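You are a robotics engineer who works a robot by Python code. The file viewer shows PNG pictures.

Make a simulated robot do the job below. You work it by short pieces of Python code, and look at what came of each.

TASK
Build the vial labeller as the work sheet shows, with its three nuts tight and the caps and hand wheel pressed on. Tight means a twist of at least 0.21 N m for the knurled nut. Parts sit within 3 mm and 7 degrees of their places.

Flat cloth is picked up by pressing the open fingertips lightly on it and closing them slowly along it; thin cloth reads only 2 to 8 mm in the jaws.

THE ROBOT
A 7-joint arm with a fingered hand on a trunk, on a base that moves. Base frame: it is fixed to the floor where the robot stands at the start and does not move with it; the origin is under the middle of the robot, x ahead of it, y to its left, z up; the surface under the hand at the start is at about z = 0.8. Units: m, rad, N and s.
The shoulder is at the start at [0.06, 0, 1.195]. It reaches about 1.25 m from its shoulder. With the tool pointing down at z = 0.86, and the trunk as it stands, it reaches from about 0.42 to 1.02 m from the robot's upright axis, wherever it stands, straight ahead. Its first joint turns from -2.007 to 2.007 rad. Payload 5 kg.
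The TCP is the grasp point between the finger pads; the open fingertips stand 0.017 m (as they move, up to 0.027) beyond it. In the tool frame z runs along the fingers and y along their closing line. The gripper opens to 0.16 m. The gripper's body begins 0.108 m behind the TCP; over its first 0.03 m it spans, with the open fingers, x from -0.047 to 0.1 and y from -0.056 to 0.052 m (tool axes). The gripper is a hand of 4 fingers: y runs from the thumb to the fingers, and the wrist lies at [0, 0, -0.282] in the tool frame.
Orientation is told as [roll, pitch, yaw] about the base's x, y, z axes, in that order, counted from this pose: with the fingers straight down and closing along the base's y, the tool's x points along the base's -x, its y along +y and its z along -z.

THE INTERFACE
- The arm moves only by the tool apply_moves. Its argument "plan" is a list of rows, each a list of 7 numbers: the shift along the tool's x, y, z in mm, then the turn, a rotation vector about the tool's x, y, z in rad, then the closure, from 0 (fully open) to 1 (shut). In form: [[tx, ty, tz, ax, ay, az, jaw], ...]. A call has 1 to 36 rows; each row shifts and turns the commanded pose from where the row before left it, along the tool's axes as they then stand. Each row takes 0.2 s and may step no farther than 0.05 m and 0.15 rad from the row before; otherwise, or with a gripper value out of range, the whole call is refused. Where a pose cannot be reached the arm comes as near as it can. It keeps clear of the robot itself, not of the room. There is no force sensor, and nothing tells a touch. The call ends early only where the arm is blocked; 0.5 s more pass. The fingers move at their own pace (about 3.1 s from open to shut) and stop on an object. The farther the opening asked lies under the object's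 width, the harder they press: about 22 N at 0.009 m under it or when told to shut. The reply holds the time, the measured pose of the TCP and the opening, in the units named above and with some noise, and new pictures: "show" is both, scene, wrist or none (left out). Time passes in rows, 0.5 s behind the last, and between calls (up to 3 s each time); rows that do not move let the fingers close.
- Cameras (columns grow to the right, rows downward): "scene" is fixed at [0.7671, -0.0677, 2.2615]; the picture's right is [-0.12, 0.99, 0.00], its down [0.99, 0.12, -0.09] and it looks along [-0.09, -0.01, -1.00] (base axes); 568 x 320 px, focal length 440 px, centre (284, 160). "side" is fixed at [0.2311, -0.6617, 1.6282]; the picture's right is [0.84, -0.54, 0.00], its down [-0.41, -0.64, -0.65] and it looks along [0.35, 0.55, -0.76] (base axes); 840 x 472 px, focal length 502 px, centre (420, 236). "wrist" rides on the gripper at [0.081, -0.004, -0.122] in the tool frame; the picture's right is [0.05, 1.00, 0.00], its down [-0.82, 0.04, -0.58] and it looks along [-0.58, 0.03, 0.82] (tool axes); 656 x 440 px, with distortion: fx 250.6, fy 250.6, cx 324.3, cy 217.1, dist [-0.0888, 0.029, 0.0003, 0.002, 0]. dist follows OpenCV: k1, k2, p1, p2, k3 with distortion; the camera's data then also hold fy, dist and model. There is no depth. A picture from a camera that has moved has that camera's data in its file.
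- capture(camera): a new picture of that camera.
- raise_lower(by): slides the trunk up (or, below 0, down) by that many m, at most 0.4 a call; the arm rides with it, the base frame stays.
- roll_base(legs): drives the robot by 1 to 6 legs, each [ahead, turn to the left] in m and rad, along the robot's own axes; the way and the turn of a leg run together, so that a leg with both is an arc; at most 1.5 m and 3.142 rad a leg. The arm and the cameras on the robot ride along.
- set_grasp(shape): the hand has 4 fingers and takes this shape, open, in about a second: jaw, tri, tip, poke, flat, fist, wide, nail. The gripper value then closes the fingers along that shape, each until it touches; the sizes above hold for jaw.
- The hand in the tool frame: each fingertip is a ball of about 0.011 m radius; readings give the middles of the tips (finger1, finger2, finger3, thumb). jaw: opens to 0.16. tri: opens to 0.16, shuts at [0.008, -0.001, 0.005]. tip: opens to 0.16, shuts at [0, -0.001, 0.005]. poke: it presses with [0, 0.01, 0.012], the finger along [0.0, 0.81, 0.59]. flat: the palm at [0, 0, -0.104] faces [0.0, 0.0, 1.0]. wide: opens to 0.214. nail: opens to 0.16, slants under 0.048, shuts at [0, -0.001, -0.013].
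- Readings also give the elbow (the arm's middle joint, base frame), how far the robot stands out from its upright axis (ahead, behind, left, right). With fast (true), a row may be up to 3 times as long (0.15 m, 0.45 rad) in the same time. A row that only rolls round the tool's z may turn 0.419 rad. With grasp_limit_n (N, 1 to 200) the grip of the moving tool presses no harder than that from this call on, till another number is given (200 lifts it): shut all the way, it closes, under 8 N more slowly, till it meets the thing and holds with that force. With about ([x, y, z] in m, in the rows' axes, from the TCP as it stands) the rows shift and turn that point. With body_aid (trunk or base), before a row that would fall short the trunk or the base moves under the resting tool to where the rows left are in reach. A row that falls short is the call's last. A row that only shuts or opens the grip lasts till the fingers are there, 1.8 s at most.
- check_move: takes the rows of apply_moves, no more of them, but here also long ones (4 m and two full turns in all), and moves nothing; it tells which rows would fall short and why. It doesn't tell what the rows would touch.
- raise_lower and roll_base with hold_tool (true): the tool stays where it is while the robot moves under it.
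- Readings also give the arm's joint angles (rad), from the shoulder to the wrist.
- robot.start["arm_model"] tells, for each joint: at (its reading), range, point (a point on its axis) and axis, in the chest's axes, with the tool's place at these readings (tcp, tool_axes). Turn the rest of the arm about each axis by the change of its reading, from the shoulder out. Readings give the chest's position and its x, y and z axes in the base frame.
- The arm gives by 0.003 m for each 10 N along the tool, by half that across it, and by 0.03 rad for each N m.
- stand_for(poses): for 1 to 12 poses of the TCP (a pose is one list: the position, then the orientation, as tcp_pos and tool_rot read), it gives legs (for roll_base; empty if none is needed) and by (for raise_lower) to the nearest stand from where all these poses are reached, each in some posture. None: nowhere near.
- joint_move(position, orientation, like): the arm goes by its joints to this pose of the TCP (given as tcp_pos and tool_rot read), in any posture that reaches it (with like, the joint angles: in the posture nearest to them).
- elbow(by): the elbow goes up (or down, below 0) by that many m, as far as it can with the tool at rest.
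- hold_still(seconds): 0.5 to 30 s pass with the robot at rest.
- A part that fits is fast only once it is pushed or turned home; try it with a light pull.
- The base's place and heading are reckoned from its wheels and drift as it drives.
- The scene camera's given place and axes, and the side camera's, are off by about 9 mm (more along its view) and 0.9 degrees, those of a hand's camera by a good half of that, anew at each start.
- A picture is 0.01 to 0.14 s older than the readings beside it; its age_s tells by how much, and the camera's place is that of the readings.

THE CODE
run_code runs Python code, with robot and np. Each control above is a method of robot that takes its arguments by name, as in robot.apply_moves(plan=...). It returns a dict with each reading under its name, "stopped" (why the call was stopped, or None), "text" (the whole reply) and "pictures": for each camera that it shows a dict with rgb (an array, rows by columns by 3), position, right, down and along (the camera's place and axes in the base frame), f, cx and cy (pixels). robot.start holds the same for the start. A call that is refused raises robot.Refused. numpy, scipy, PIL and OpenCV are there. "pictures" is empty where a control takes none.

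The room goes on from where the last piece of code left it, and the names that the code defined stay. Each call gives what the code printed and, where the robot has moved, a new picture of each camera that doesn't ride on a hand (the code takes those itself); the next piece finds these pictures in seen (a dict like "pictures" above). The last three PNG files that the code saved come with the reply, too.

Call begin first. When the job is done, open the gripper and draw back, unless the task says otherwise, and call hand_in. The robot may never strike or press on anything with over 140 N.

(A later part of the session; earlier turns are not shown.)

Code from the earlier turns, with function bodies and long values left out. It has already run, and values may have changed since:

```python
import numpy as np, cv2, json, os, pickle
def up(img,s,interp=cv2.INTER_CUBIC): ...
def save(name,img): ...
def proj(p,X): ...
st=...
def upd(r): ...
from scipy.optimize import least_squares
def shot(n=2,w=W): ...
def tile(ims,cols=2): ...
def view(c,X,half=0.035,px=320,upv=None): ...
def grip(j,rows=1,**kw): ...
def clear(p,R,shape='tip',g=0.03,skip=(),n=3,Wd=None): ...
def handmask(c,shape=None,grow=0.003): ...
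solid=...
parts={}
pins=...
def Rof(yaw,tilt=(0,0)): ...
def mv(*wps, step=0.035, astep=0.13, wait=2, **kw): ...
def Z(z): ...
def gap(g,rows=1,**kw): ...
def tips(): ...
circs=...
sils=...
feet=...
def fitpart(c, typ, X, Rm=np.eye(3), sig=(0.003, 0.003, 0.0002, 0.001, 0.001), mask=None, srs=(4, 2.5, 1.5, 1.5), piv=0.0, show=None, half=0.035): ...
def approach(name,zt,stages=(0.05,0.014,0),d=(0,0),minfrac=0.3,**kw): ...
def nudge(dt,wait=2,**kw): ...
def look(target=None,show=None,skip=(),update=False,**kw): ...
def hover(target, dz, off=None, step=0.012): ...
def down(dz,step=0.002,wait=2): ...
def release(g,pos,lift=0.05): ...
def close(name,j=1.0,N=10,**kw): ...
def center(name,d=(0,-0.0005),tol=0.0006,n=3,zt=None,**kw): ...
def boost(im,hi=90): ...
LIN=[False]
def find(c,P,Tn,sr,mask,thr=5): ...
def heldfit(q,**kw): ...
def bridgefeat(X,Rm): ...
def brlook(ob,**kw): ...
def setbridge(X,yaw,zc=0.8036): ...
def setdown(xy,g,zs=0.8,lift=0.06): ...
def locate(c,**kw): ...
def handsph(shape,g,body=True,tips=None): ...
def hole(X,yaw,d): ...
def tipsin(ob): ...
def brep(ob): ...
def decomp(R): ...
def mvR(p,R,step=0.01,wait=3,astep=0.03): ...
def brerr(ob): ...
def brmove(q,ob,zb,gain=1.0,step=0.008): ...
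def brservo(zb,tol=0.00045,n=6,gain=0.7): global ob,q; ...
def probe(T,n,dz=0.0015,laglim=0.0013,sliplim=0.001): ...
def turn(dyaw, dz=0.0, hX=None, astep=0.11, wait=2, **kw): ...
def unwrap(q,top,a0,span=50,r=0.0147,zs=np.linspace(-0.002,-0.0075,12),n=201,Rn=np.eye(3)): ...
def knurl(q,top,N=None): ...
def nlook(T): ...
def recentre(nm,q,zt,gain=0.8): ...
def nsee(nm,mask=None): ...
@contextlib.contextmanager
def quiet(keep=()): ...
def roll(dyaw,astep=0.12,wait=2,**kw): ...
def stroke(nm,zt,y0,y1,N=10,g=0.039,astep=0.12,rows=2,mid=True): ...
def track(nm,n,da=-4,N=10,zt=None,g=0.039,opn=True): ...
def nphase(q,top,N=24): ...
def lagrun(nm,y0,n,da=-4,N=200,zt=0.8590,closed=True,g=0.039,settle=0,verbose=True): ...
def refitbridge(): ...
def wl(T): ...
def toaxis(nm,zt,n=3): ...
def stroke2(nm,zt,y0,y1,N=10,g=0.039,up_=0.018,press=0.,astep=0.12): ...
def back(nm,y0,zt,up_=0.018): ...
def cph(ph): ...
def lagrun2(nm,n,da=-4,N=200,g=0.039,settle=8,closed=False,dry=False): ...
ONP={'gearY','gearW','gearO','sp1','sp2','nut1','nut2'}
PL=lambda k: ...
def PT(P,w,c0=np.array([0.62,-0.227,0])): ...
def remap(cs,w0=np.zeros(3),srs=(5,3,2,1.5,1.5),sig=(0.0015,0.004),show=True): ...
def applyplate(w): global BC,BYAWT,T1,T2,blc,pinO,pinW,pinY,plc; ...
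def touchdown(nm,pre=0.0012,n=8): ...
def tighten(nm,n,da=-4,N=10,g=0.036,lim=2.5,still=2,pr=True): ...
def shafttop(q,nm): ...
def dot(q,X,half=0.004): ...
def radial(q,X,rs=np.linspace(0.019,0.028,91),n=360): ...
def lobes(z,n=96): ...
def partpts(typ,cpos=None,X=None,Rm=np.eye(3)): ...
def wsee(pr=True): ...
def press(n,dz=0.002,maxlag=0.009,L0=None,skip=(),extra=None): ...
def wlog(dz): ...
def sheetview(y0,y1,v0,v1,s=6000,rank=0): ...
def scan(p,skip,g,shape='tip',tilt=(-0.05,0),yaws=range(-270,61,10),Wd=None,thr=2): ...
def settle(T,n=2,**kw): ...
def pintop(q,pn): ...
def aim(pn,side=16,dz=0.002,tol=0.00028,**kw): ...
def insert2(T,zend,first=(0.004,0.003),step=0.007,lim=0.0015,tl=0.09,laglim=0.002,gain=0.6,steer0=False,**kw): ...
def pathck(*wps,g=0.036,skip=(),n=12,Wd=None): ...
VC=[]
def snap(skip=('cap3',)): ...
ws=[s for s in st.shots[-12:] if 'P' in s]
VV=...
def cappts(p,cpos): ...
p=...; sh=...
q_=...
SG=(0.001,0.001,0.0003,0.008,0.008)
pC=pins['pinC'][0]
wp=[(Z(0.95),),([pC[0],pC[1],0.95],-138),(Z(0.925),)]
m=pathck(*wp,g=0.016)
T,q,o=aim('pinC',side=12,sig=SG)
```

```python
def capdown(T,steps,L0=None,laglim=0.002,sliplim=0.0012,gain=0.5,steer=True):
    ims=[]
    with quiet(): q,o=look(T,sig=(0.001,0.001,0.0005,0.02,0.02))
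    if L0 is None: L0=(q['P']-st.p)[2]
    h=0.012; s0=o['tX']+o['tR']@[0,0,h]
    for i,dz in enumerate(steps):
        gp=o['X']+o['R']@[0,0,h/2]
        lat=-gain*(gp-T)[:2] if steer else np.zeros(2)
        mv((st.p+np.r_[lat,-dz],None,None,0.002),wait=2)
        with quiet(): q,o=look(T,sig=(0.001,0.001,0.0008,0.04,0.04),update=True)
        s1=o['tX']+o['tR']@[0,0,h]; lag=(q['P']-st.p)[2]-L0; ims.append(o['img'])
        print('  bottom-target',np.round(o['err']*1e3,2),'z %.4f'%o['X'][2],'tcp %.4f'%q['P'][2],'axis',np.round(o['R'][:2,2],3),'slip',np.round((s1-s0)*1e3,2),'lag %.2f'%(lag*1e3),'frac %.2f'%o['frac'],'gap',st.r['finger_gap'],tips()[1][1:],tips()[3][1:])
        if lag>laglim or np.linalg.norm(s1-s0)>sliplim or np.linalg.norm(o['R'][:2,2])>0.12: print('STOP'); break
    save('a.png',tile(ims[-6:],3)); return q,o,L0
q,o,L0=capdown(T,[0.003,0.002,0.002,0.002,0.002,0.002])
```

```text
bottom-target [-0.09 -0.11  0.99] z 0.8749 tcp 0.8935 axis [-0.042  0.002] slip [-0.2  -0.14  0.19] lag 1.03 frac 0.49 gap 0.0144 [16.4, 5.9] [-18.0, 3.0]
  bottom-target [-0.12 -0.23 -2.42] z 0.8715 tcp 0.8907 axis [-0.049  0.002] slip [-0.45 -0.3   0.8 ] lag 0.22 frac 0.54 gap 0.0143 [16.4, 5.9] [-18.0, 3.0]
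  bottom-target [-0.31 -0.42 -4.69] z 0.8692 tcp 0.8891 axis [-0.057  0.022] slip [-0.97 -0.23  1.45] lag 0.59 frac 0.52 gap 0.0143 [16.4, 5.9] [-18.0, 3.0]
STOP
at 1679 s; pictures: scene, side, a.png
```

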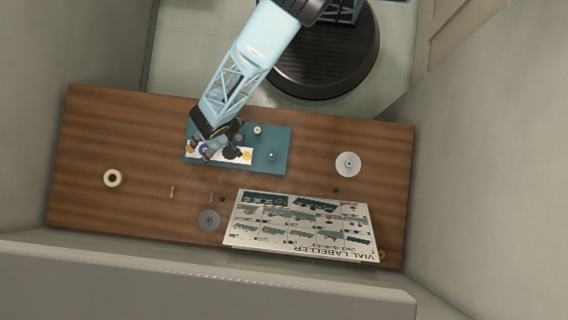

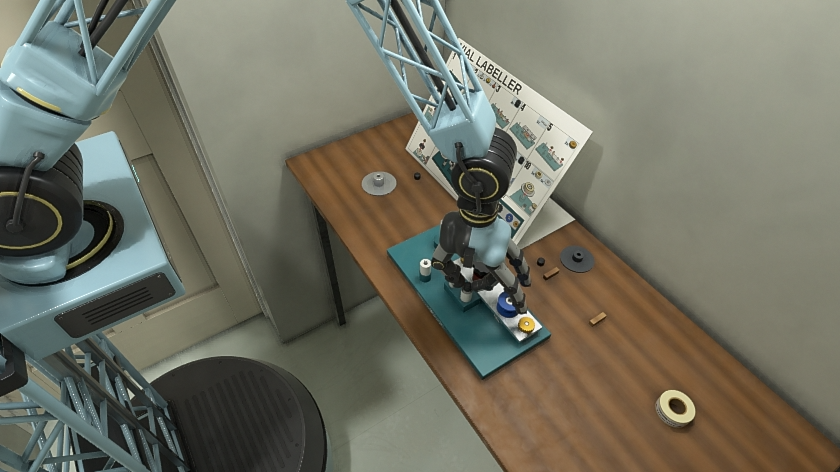

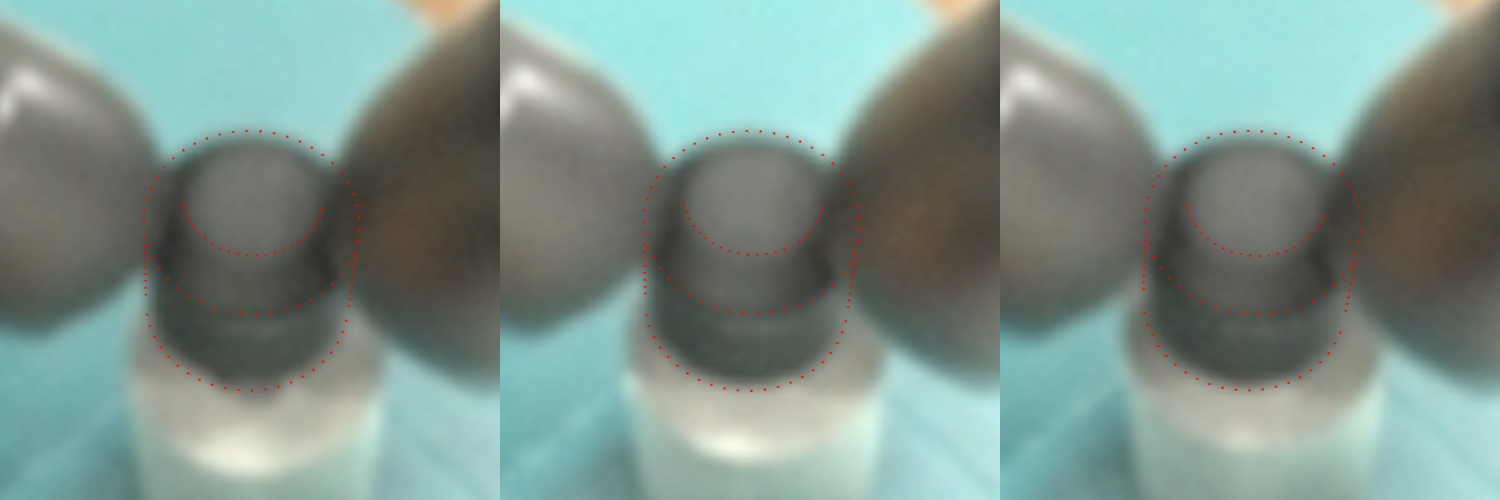

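```python
HX0=np.array([0.0002,-0.0003,0.0182]); HR0=np.diag([-1.,1,-1])
def capdown(T,steps,L0=None,laglim=0.002,sliplim=0.0012,gain=0.5,steer=True):
    ims=[]; sg=(0.001,0.001,0.00015,0.03,0.03)
    with quiet(): q,o=look(T,sig=sg)
    if L0 is None: L0=(q['P']-st.p)[2]
    h=0.012; s0=o['tX']+o['tR']@[0,0,h]
    for i,dz in enumerate(steps):
        gp=o['X']+o['R']@[0,0,h/2]
        lat=-gain*(gp-T)[:2] if steer else np.zeros(2)
        mv((st.p+np.r_[lat,-dz],None,None,0.002),wait=2)
        with quiet(): q,o=look(T,sig=sg)
        s1=o['tX']+o['tR']@[0,0,h]; lag=(q['P']-st.p)[2]-L0; ims.append(o['img'])
        print('  bottom-target',np.round(o['err']*1e3,2),'z %.4f'%o['X'][2],'tcp %.4f'%q['P'][2],'axis',np.round(o['R'][:2,2],3),'slip',np.round((s1-s0)*1e3,2),'lag %.2f'%(lag*1e3),'frac %.2f'%o['frac'],'gap',st.r['finger_gap'],tips()[1][1:],tips()[3][1:])
        if lag>laglim or np.linalg.norm(s1-s0)>sliplim or np.linalg.norm(o['R'][:2,2])>0.12: print('STOP'); break
    save('a.png',tile(ims[-6:],3)); return q,o,L0
st.hX=HX0.copy(); st.hR=HR0.copy(); L0+=0.0005
q,o,L0=capdown(T,[0.002,0.002,0.0015,0.0015,0.0015],L0=L0)
```

```text
bottom-target [ 0.3   0.11 -5.1 ] z 0.8688 tcp 0.8870 axis [-0.014  0.009] slip [ 0.03  0.13 -0.  ] lag 0.06 frac 0.46 gap 0.0143 [16.4, 5.9] [-18.0, 3.0]
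  bottom-target [ 0.84 -0.16 -7.4 ] z 0.8665 tcp 0.8847 axis [-0.05   0.033] slip [ 0.07  0.39 -0.03] lag -0.29 frac 0.42 gap 0.0143 [16.4, 5.9] [-18.0, 3.0]
  bottom-target [ 0.77 -0.57 -8.11] z 0.8658 tcp 0.8840 axis [-0.044  0.024] slip [-0.34  0.6  -0.02] lag 0.51 frac 0.37 gap 0.0145 [16.4, 5.9] [-18.0, 3.0]
  bottom-target [-0.02 -0.57 -8.9 ] z 0.8650 tcp 0.8832 axis [-0.035  0.014] slip [-0.74  0.47 -0.03] lag 1.22 frac 0.44 gap 0.0146 [16.4, 5.9] [-18.0, 3.0]
  bottom-target [-0.44 -0.57 -9.47] z 0.8644 tcp 0.8826 axis [-0.026  0.012] slip [-1.18  0.32 -0.04] lag 2.15 frac 0.50 gap 0.0146 [16.4, 5.9] [-18.0, 3.0]
STOP
at 1683 s; pictures: scene, side, a.png
```

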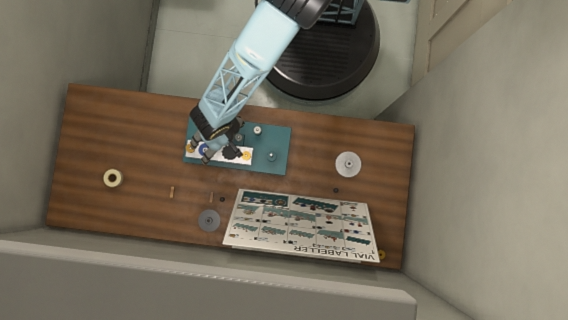

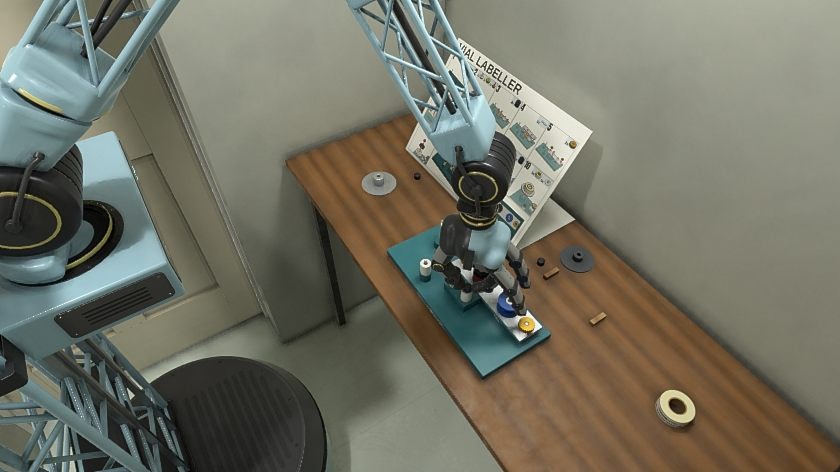

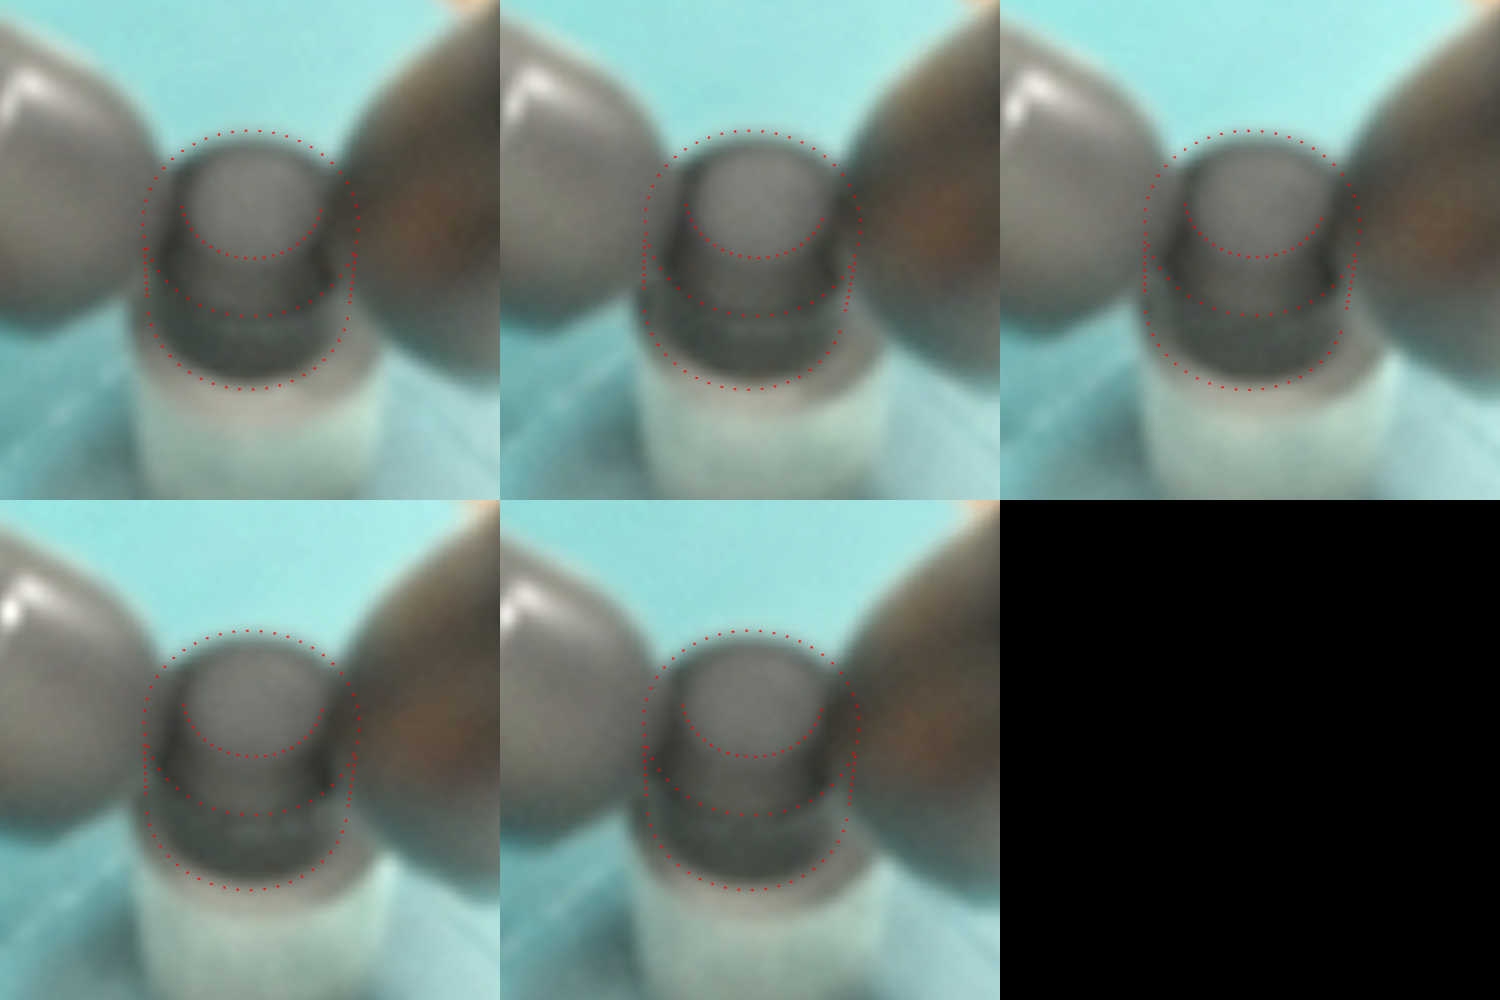

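```python
mv(st.p+[0,0,0.0015],wait=1)
release(0.026,np.r_[T[:2],0.8655],lift=0.03); ONP.add('cap3')
def capsee(nm,pn):
    c=shot(3); 
    with quiet(): q=locate(c,skip=(nm,pn))
    LIN[0]=True
    try: o=fitpart(q,'cap',np.r_[pins[pn][0][:2],parts[nm][0][2]],sig=(0.0002,0.0002,0.003,0.003,0.003),half=0.016)
    finally: LIN[0]=False
    print(nm,'bottom z %.4f'%o['X'][2],'xy off',np.round(o['z'][:2]*1e3,2),'med %.2f frac %.2f'%(o['med'],o['frac'])); return q,o
q,o=capsee('cap3','pinC'); i0=o['img']
nudge([30,0,0],wait=3); q,o=capsee('cap3','pinC'); save('a.png',tile([i0,o['img']],2)); save('b.png',up(q['rgb'],2))
```

```text
cap3 bottom z 0.8657 xy off [ 0.32 -0.26] med 0.12 frac 0.80
cap3 bottom z 0.8652 xy off [ 0.06 -0.05] med 0.15 frac 0.68
at 1688 s; pictures: scene, side, a.png, b.png
```

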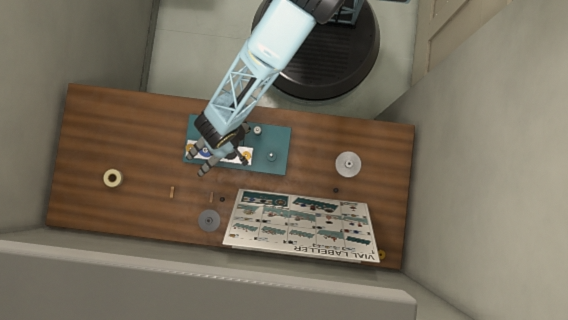

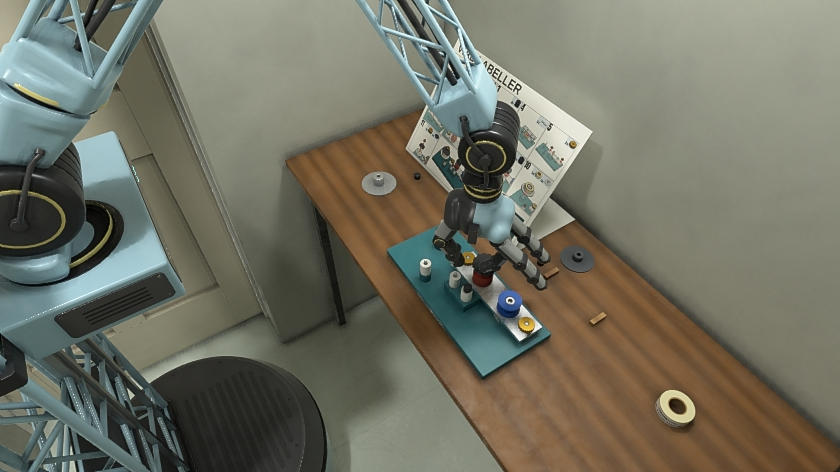

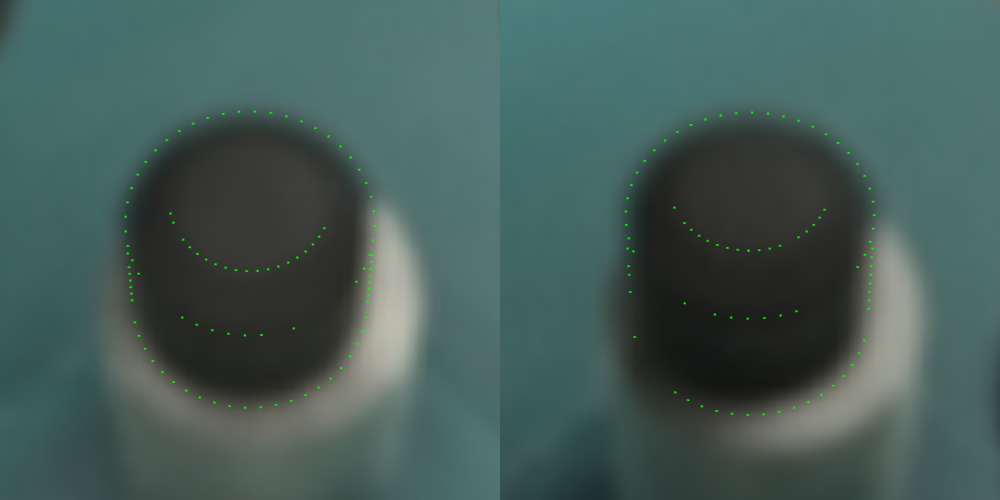

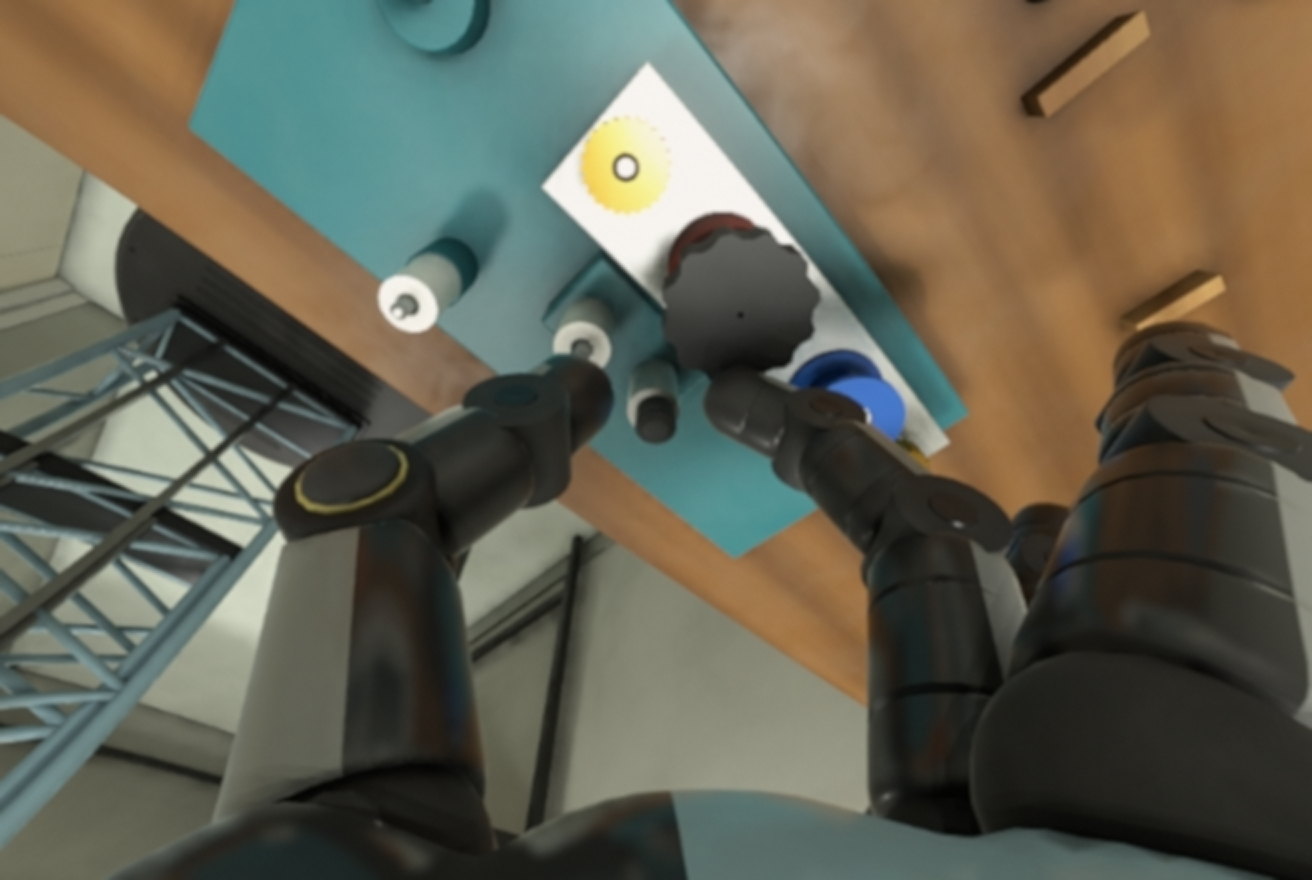

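```python
def cappress(nm,pn,F=25):
    P0=pins[pn][0]; mv(Z(0.915),wait=0); grip(1.0,3,grasp_limit_n=200); print(tips())
    tp=np.array(st.r['fingertips']); mid=(tp[1]+tp[3])/2; 
    tgt=np.r_[P0[:2],0.902]-np.r_[(st.R@mid)[:2],0]; off=np.zeros(3)
    for i in range(3):
        mv((tgt-off,None,None,0.012),wait=3)
        with quiet(): q=locate(shot(),skip=(nm,pn))
        off=q['P']-st.p; e=q['P']-tgt; print('  off',np.round(e*1e3,2))
        if np.linalg.norm(e[:2])<0.0006: break
    L0=off[2]; down(0.004,wait=1)
    out=press(14,0.002,maxlag=F*0.0003,L0=L0,skip=(nm,pn))
    ims=[boost(view(q_,np.r_[P0[:2],0.876],0.03,500,upv=-q_['R'][:,2])['rgb'],150) for q_ in (out[0],out[len(out)//2],out[-1])]
    mv((st.p+[0,0,0.012],None,None,0.004),(Z(0.915),None,None,0.015),wait=1); gap(0.026,2); return ims
ims=cappress('cap3','pinC')
q,o=capsee('cap3','pinC'); i0=o['img']
nudge([30,0,0],wait=3); q,o=capsee('cap3','pinC'); save('a.png',tile(ims+[i0,o['img']],3))
```

```text
[[29.6, 114.8, -5.8], [-0.7, 8.5, 5.7], [-30.8, 113.5, -6.0], [-0.5, -8.1, 3.4]]
  off [ 0.59 -2.56  2.9 ]
  off [ 0.53 -0.05 -0.66]
tcp z 0.8963 lag 0.96 (~3 N) lat [ 0.1 -2.7] tips z [5.4 3.4] y [ 7.7 -8.1] 
tcp z 0.8954 lag 2.02 (~7 N) lat [ 0.7 -2.7] tips z [5.9 3.6] y [10.1 -9.7] 
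tcp z 0.8946 lag 3.21 (~11 N) lat [ 1.3 -3.2] tips z [5.9 3.6] y [10.1 -9.7] 
tcp z 0.8926 lag 3.21 (~11 N) lat [ 0.9 -2.7] tips z [5.9 3.6] y [10.1 -9.7] 
tcp z 0.8922 lag 4.81 (~16 N) lat [ 0.7 -2.6] tips z [5.9 4.1] y [10.1 -8.7] 
tcp z 0.8921 lag 6.74 (~22 N) lat [ 0.8 -2.7] tips z [5.9 4.1] y [10.1 -8.7] 
tcp z 0.8916 lag 8.25 (~27 N) lat [ 0.9 -2.5] tips z [6.7 2.7] y [11.2 -8.4] 
cap3 bottom z 0.8657 xy off [ 0.25 -0.25] med 0.16 frac 0.80
cap3 bottom z 0.8653 xy off [ 0.11 -0.07] med 0.16 frac 0.62
at 1703 s; pictures: scene, side, a.png
```

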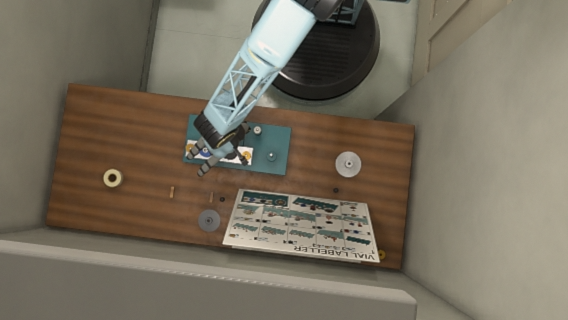

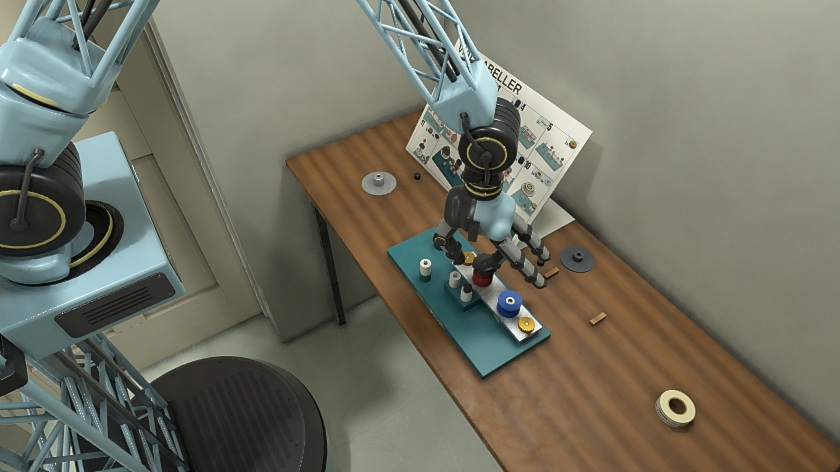

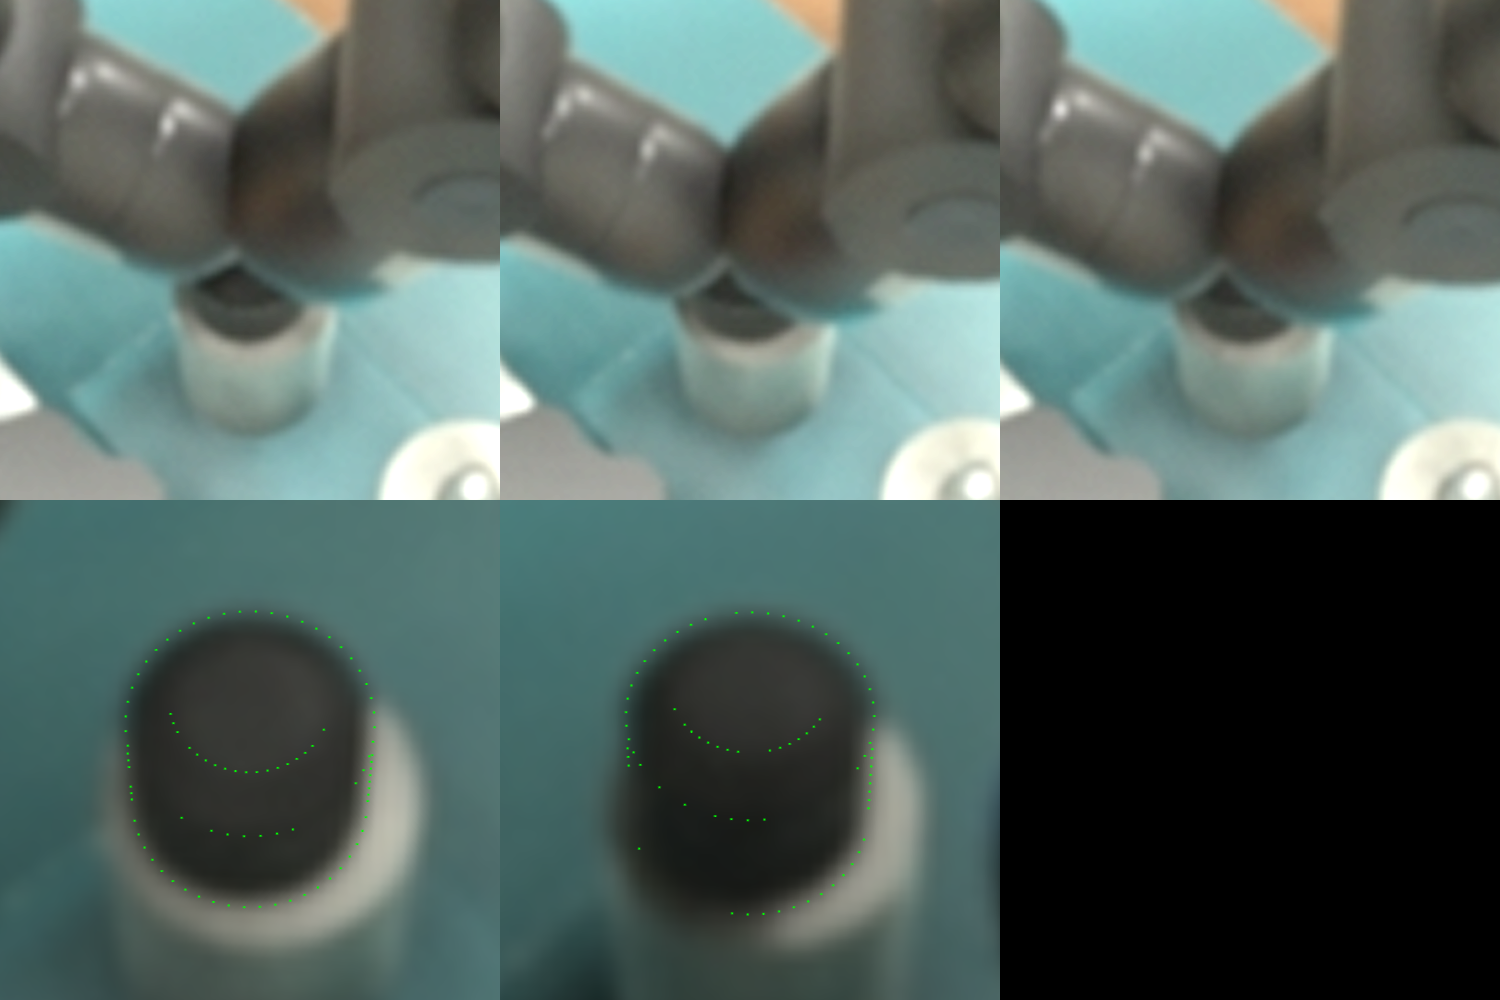

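```python
def cappull(nm,pn,N=2,n=4,dz=0.001):
    P0=pins[pn][0]; zb=0.8655; tgt=np.r_[P0[:2],zb+0.0185]+np.r_[(st.R@[0,0.0005,0])[:2],0]
    mv((np.r_[tgt[:2],0.905],None,None,0.015),wait=3)
    with quiet(): q=locate(shot(),skip=(nm,pn))
    off=q['P']-st.p; mv((tgt-off,None,None,0.006),wait=3)
    with quiet(): q=locate(shot(),skip=(nm,pn))
    print('  off',np.round((q['P']-tgt)*1e3,2))
    grip(1.0,3,grasp_limit_n=N); print('gap',st.r['finger_gap'],tips()); ims=[]
    for i in range(n+1):
        if i: mv(st.p+[0,0,dz],wait=2)
        with quiet(): q=locate(shot(),skip=(nm,pn))
        if i==0: L0=(q['P']-st.p)[2]
        LIN[0]=True
        try: o=fitpart(q,'cap',np.r_[P0[:2],zb],sig=(0.0002,0.0002,0.003,0.003,0.003),half=0.018,mask=handmask(q,grow=-0.0005))
        finally: LIN[0]=False
        lag=(q['P']-st.p)[2]-L0; ims.append(boost(view(q,np.r_[P0[:2],0.870],0.02,500,upv=-q['R'][:,2])['rgb'],150))
        print('  tcp %.4f lag %.2f cap bottom %.4f frac %.2f gap'%(q['P'][2],lag*1e3,o['X'][2],o['frac']),st.r['finger_gap'])
        if lag<-0.0011: break
    gap(0.026,2); mv((st.p+[0,0,0.01],None,None,0.005),(Z(0.915),None,None,0.015),wait=3); return ims
ims=cappull('cap3','pinC'); q,o=capsee('cap3','pinC'); save('a.png',tile(ims+[o['img']],3))
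```

```text
off [-0.41  0.19  0.56]
gap 0.0111 [[30.8, 117.5, -8.1], [-0.5, 16.1, 7.3], [-30.3, 119.0, -10.3], [0.0, -18.5, 3.7]]
  tcp 0.8847 lag 0.00 cap bottom 0.8654 frac 0.49 gap 0.0111
  tcp 0.8852 lag -0.46 cap bottom 0.8653 frac 0.47 gap 0.0107
  tcp 0.8858 lag -0.85 cap bottom 0.8654 frac 0.43 gap 0.0106
  tcp 0.8879 lag 0.18 cap bottom 0.8653 frac 0.36 gap 0.0099
  tcp 0.8888 lag 0.15 cap bottom 0.8653 frac 0.34 gap 0.0096
cap3 bottom z 0.8655 xy off [ 0.18 -0.21] med 0.12 frac 0.81
at 1713 s; pictures: scene, side, a.png
```

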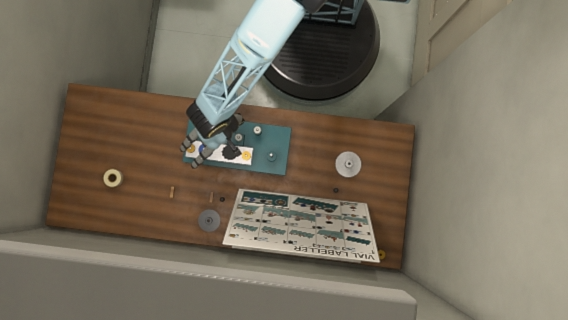

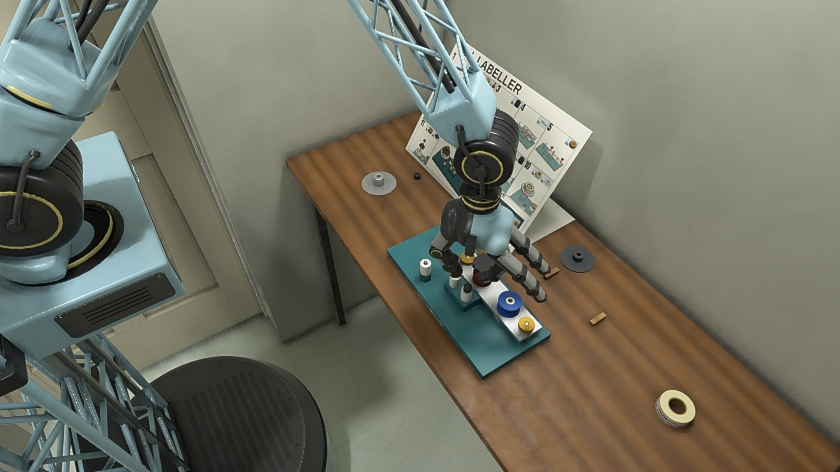

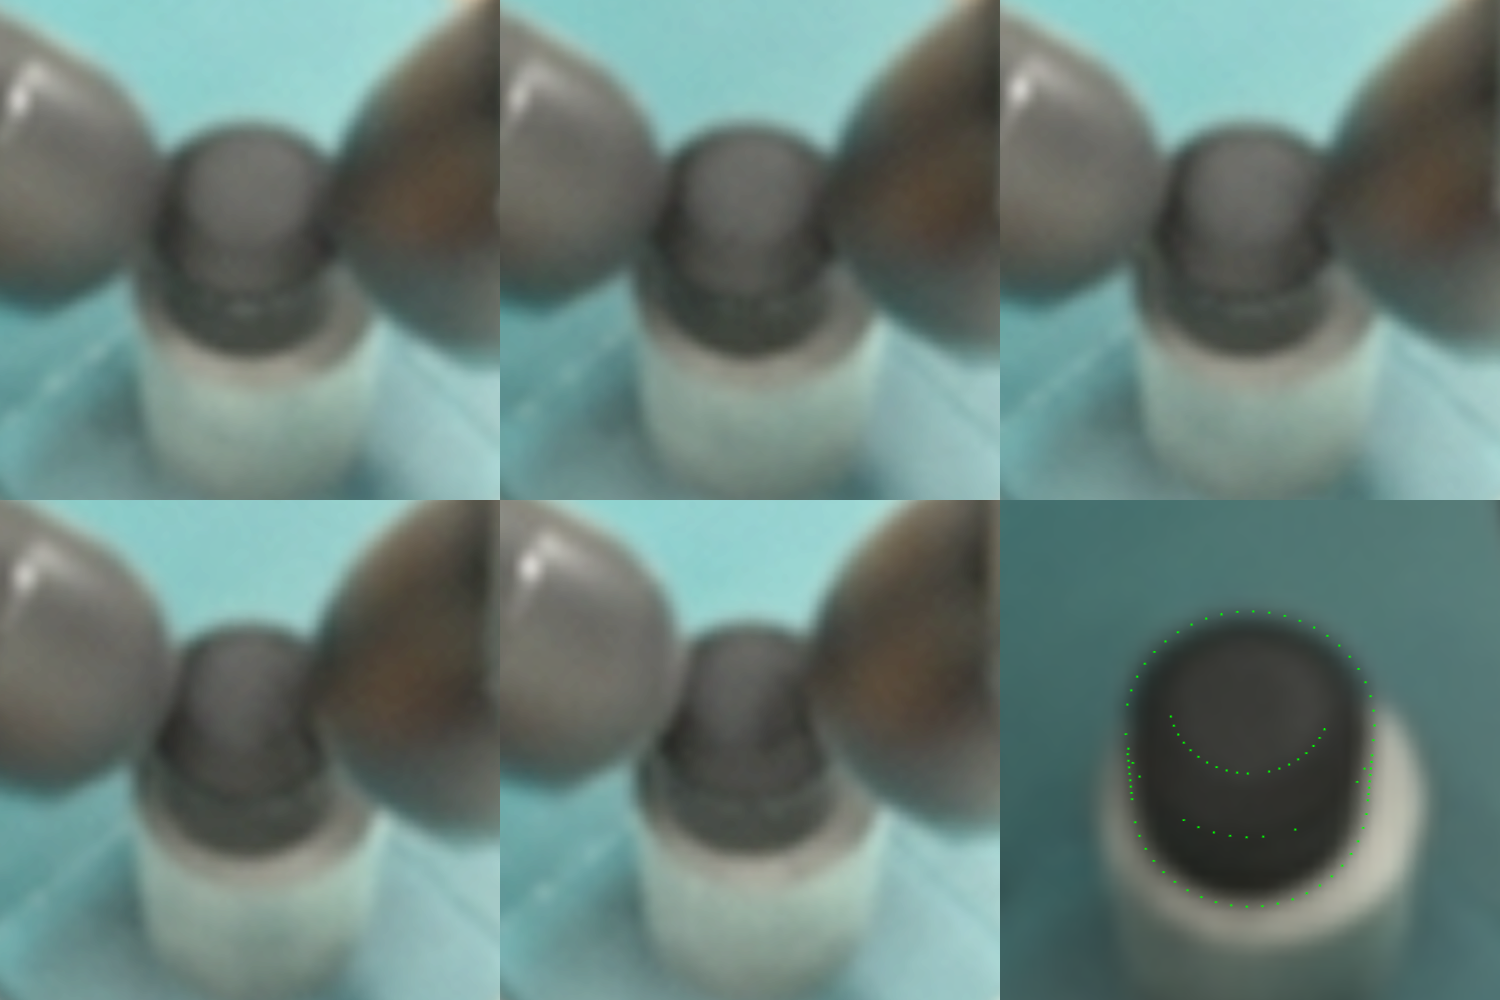

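```python
parts['cap3']=(np.r_[pins['pinC'][0][:2],0.8655],'cap')
c1=parts['cap1'][0]
for yw in (5,10,15,20,25): print(yw,clear(np.r_[c1[:2],0.8185],Rof(np.radians(yw),(0,0)),'tip',0.028,('cap1','table'),3))
wp=[(Z(0.96),),([0.58,-0.15,0.96],-60),([0.62,0.0,0.96],15),([c1[0],c1[1],0.92],),(Z(0.85),)]
m=pathck(*wp,g=0.028); assert m>5
gap(0.028,1); mv(*wp[:4],wait=2); print(st.r['elbow'])
LIN[0]=True
try:
    q,o=approach('cap1',0.8195,stages=(0.045,0.014,0.004))
finally: LIN[0]=False
```

```text
5 [(-2.8, 'sheet'), (-1.3, 'foot'), (27.4, 'reel.0')]
10 [(3.9, 'foot'), (4.5, 'sheet'), (20.0, 'reel.0')]
15 [(9.4, 'foot'), (10.2, 'sheet'), (12.6, 'reel.0')]
20 [(5.7, 'reel.0'), (7.5, 'foot'), (8.3, 'sheet')]
25 [(0.3, 'reel.0'), (5.7, 'foot'), (6.4, 'sheet')]
  leg [ 0.602 -0.262  0.96 ] -138.0 (20.2, 'wheel.1', np.float64(0.0))
  leg [ 0.58 -0.15  0.96] -60 (51.1, 'post', np.float64(0.82))
  leg [0.62 0.   0.96] 15 (55.0, 'post', np.float64(0.09))
  leg [0.732 0.107 0.92 ] 15 (60.9, 'sheet', np.float64(1.0))
  leg [0.732 0.107 0.85 ] 15 (23.6, 'cap1.1', np.float64(1.0))
[0.4259, 0.0069, 1.5376]
locate: n 81 med px 0.18 true-cmd mm [ 0.33 -1.64  2.94] rot [-1.4  0.9  2.1] vs blend [ 0.13 -0.02  0.73] sd [0.19 0.31 0.41]
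cap1 seen at [0.7302 0.1066 0.8001] moved mm [-1.35 -0.54] med 0.25 n 77/106 frac 0.69
  part in tool frame mm [ 1.26  1.58 67.37]
locate: n 69 med px 0.43 true-cmd mm [ 0.36 -1.52  2.77] rot [-1.2  0.2  2.5] vs blend [ 0.02 -0.28  0.68] sd [0.13 0.3  0.38]
cap1 seen at [0.7299 0.1067 0.8   ] moved mm [-1.61 -0.46] med 0.21 n 87/108 frac 0.73
  part in tool frame mm [ 0.27  0.07 33.3 ]
locate: n 66 med px 0.38 true-cmd mm [ 0.17 -2.28  2.12] rot [-1.9  0.3  2.8] vs blend [ 0.   -0.84  0.47] sd [0.12 0.29 0.33]
cap1 seen at [0.7301 0.1068 0.8   ] moved mm [-1.42 -0.37] med 0.28 n 85/108 frac 0.62
  part in tool frame mm [-0.62  0.75 22.84]
at 1723 s; pictures: scene, side, a.png, b.png
```

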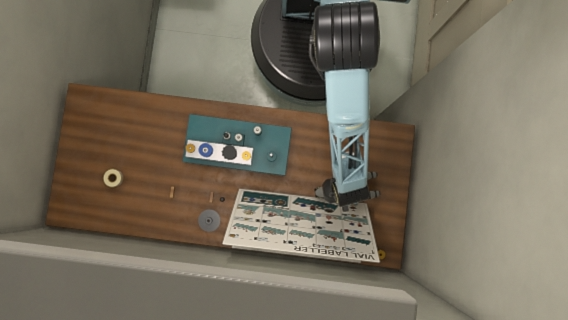

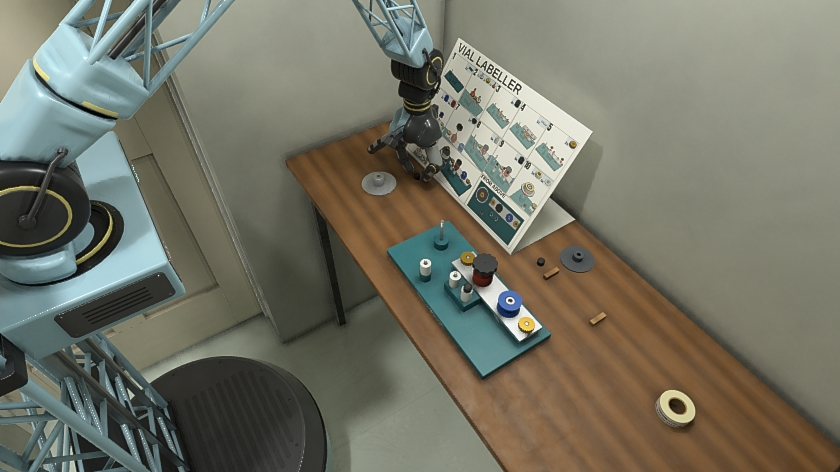

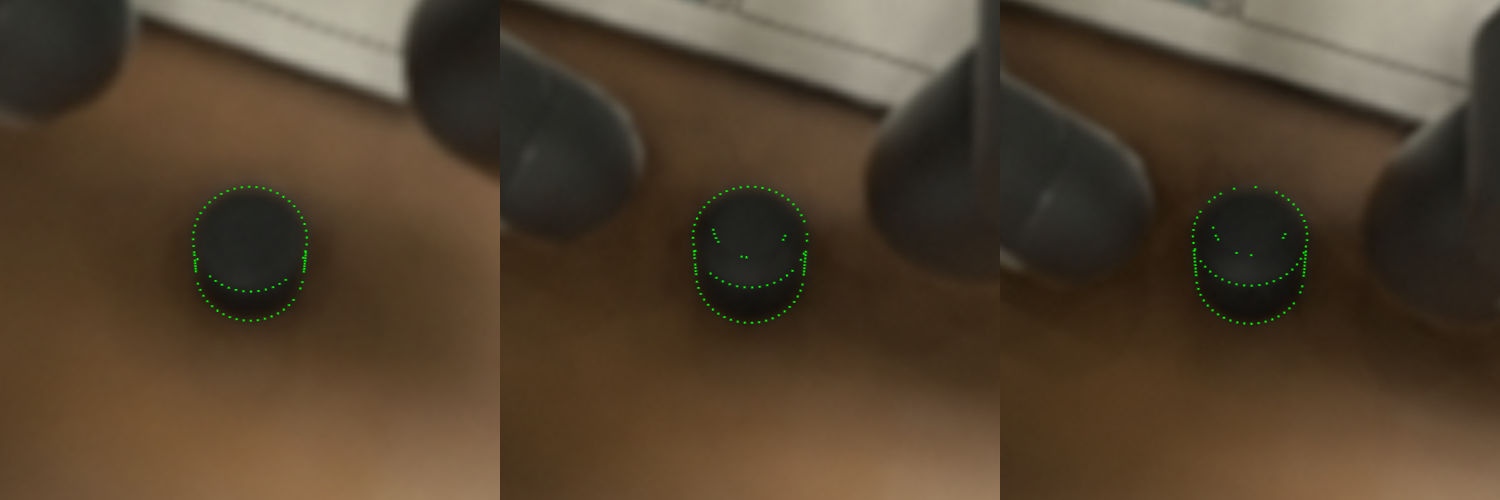

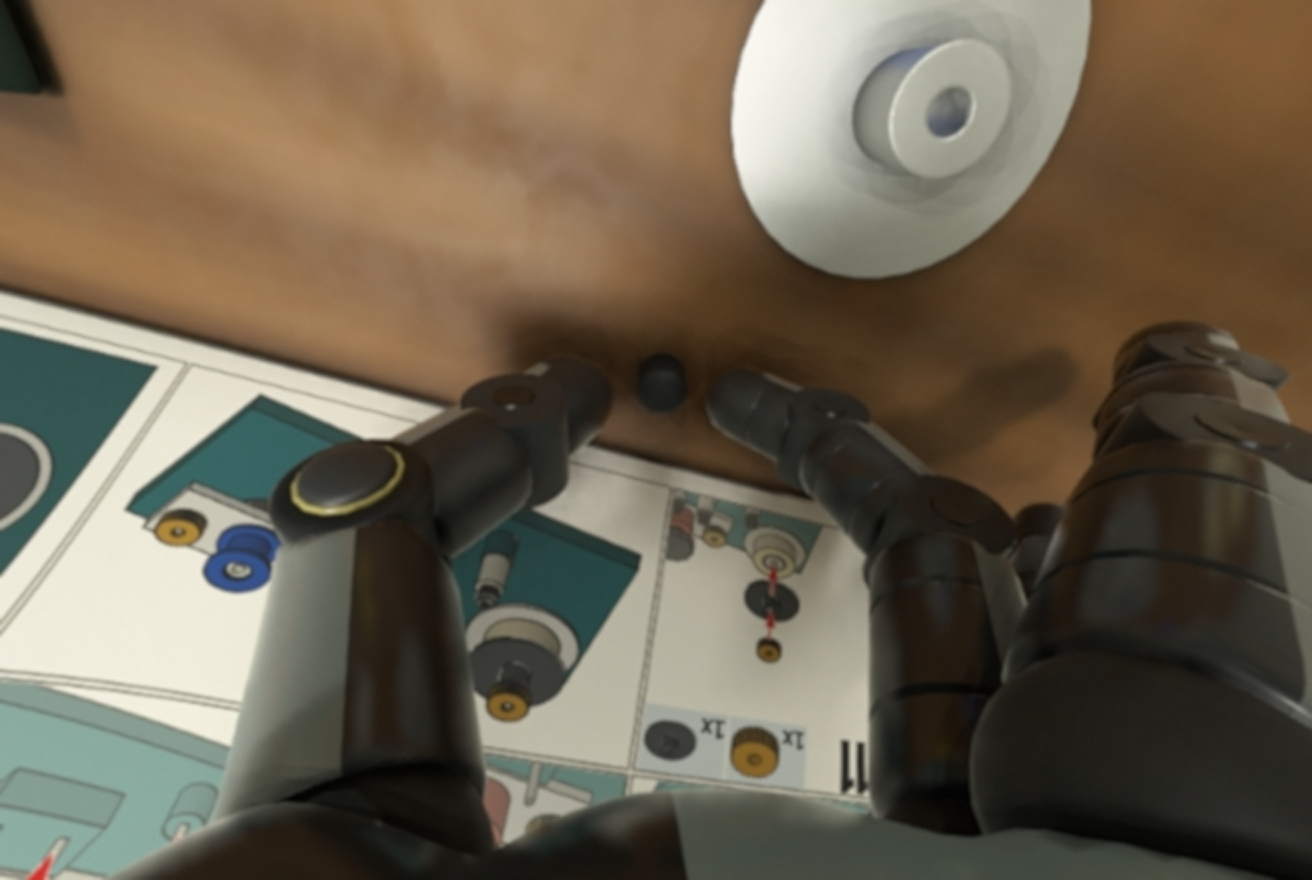

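```python
def cappick(nm):
    LIN[0]=True
    try:
        q,o=center(nm,d=(0.0001,-0.0005),zt=0.8183,n=5); print(tips())
        q,o=close(nm,1.0,5); i0=o['img']
    finally: LIN[0]=False
    st.hX[2]=q['P'][2]-0.8; print('hX',st.hX*1e3)
    mv((st.p+[0,0,0.008],None,None,0.004),(st.p+[0,0,0.025],None,None,0.01),wait=3); print(st.r['finger_gap'],tips())
    q,o=look(sig=(0.001,0.001,0.00015,0.03,0.03)); save('a.png',tile([i0,o['img']],2)); return q,o
q,o=cappick('cap1')
```

```text
locate: n 65 med px 0.29 true-cmd mm [ 0.19 -2.3   2.1 ] rot [-1.8  0.5  2.8] vs blend [ 0.02 -0.86  0.44] sd [0.12 0.29 0.33]
cap1 seen at [0.7301 0.1067 0.8   ] moved mm [ 0.01 -0.09] med 0.22 n 80/108 frac 0.66
  part off the pinch (tool mm) [-0.68  1.16  4.52] tcp z 0.8228
locate: n 66 med px 0.38 true-cmd mm [-0.1  -2.22  2.68] rot [-1.2 -0.9  2.3] vs blend [-0.24 -0.35  0.72] sd [0.12 0.29 0.35]
cap1 seen at [0.73   0.1067 0.8   ] moved mm [-0.13 -0.05] med 0.21 n 85/108 frac 0.69
  part off the pinch (tool mm) [-0.26  0.15  1.49] tcp z 0.8198
locate: n 71 med px 0.38 true-cmd mm [ 0.11 -2.34  2.65] rot [-1.4 -0.8  2.9] vs blend [-0.12 -0.67  0.72] sd [0.12 0.29 0.32]
cap1 seen at [0.7301 0.1066 0.8   ] moved mm [-0.03 -0.15] med 0.26 n 79/108 frac 0.60
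  part off the pinch (tool mm) [0.05 0.09 0.27] tcp z 0.8186
[[29.6, 125.2, -15.2], [0.2, 24.3, 6.6], [-30.1, 124.2, -14.3], [-0.2, -26.1, 4.3]]
gap 0.0113 [[30.0, 105.9, -0.8], [0.3, 15.2, 6.2], [-30.6, 106.3, -2.5], [-0.4, -18.4, 3.8]]
locate: n 67 med px 0.39 true-cmd mm [ 0.05 -2.46  3.02] rot [-1.7 -0.5  2.9] vs blend [-0.13 -0.73  0.82] sd [0.12 0.29 0.33]
cap1 seen at [0.7304 0.1056 0.7999] moved mm [ 0.28 -1.16] med 0.34 n 38/108 frac 0.25
  part in tool [ 0.02 -1.35 19.  ]
hX [ 0.0158 -1.3476 18.9359]
0.0105 [[30.3, 100.6, 1.6], [-0.3, 14.1, 5.2], [-29.4, 100.6, 1.4], [0.2, -19.7, 3.8]]
locate: n 79 med px 0.34 true-cmd mm [-0.2  -2.03  2.42] rot [-2.4  0.2  2.4] vs blend [-0.04 -0.4   0.3 ] sd [0.14 0.29 0.36]
held: bottom in tool mm [-0.04 -1.06 18.93] axis(world) [-0.006 -0.072] sd [ 0.15  0.17  0.15 15.08 13.5 ] med 0.31 frac 0.38
at 1729 s; pictures: scene, side, a.png
```

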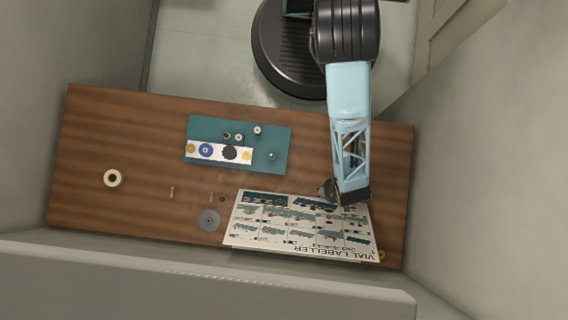

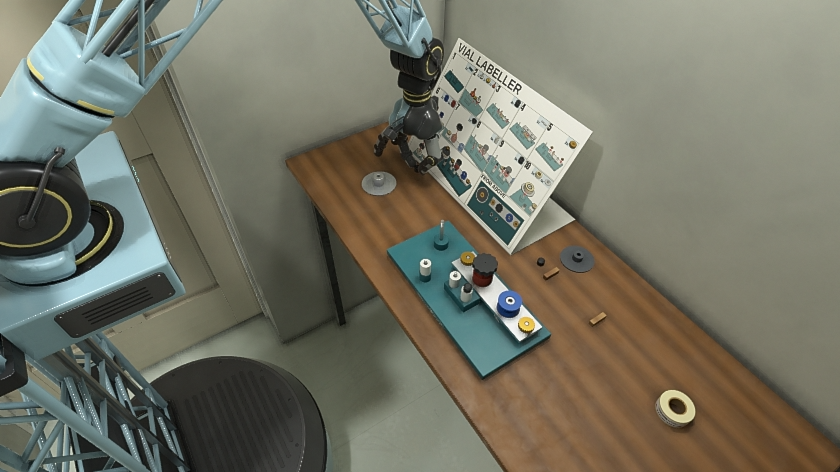

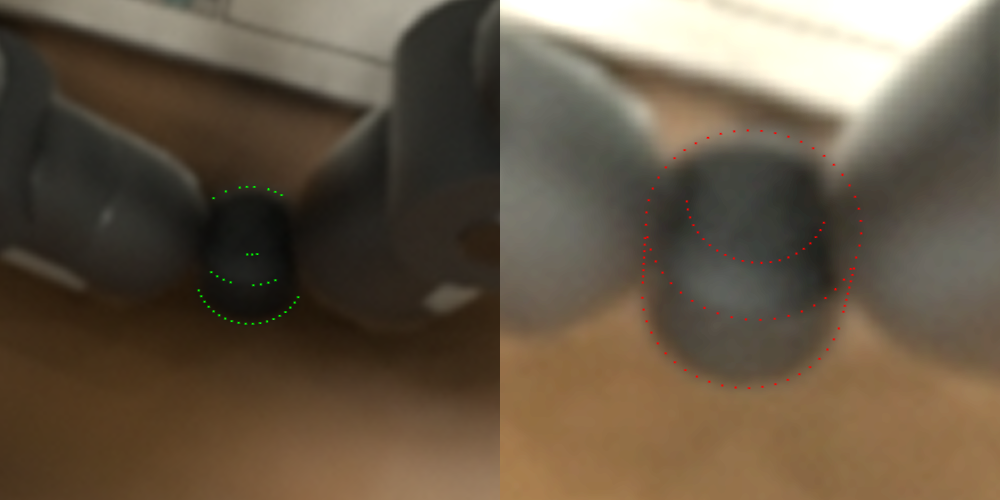

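```python
mv(([0.68,0.03,0.85],None,None,0.02),wait=3); ims=[]
for i in range(3):
    with quiet(('held',)): q,o=look(sig=(0.001,0.001,0.00015,0.05,0.05))
    ims.append(o['img']); print(st.r['finger_gap'],tips()[1],tips()[3],o['tR'][:,2])
    if i<2: upd(robot.hold_still(seconds=3))
save('a.png',tile(ims,3))
```

```text
held: bottom in tool mm [-0.11 -0.73 18.92] axis(world) [-0.006 -0.084] sd [ 0.14  0.14  0.15 14.54 14.5 ] med 0.23 frac 0.44
0.0112 [0.4, 15.6, 6.3] [0.0, -18.7, 3.2] [ 0.0289 -0.0801 -0.9964]
held: bottom in tool mm [-0.14 -0.73 18.92] axis(world) [-0.012 -0.075] sd [ 0.15  0.16  0.15 16.1  14.71] med 0.22 frac 0.41
0.0112 [0.4, 15.6, 6.3] [0.0, -18.7, 3.2] [ 0.0328 -0.0701 -0.997 ]
held: bottom in tool mm [-0.15 -0.74 18.92] axis(world) [-0.013 -0.083] sd [ 0.15  0.16  0.15 15.96 14.95] med 0.23 frac 0.42
0.0112 [0.4, 15.6, 6.3] [0.0, -18.7, 3.2] [ 0.0353 -0.0773 -0.9964]
at 1736 s; pictures: scene, side, a.png
```

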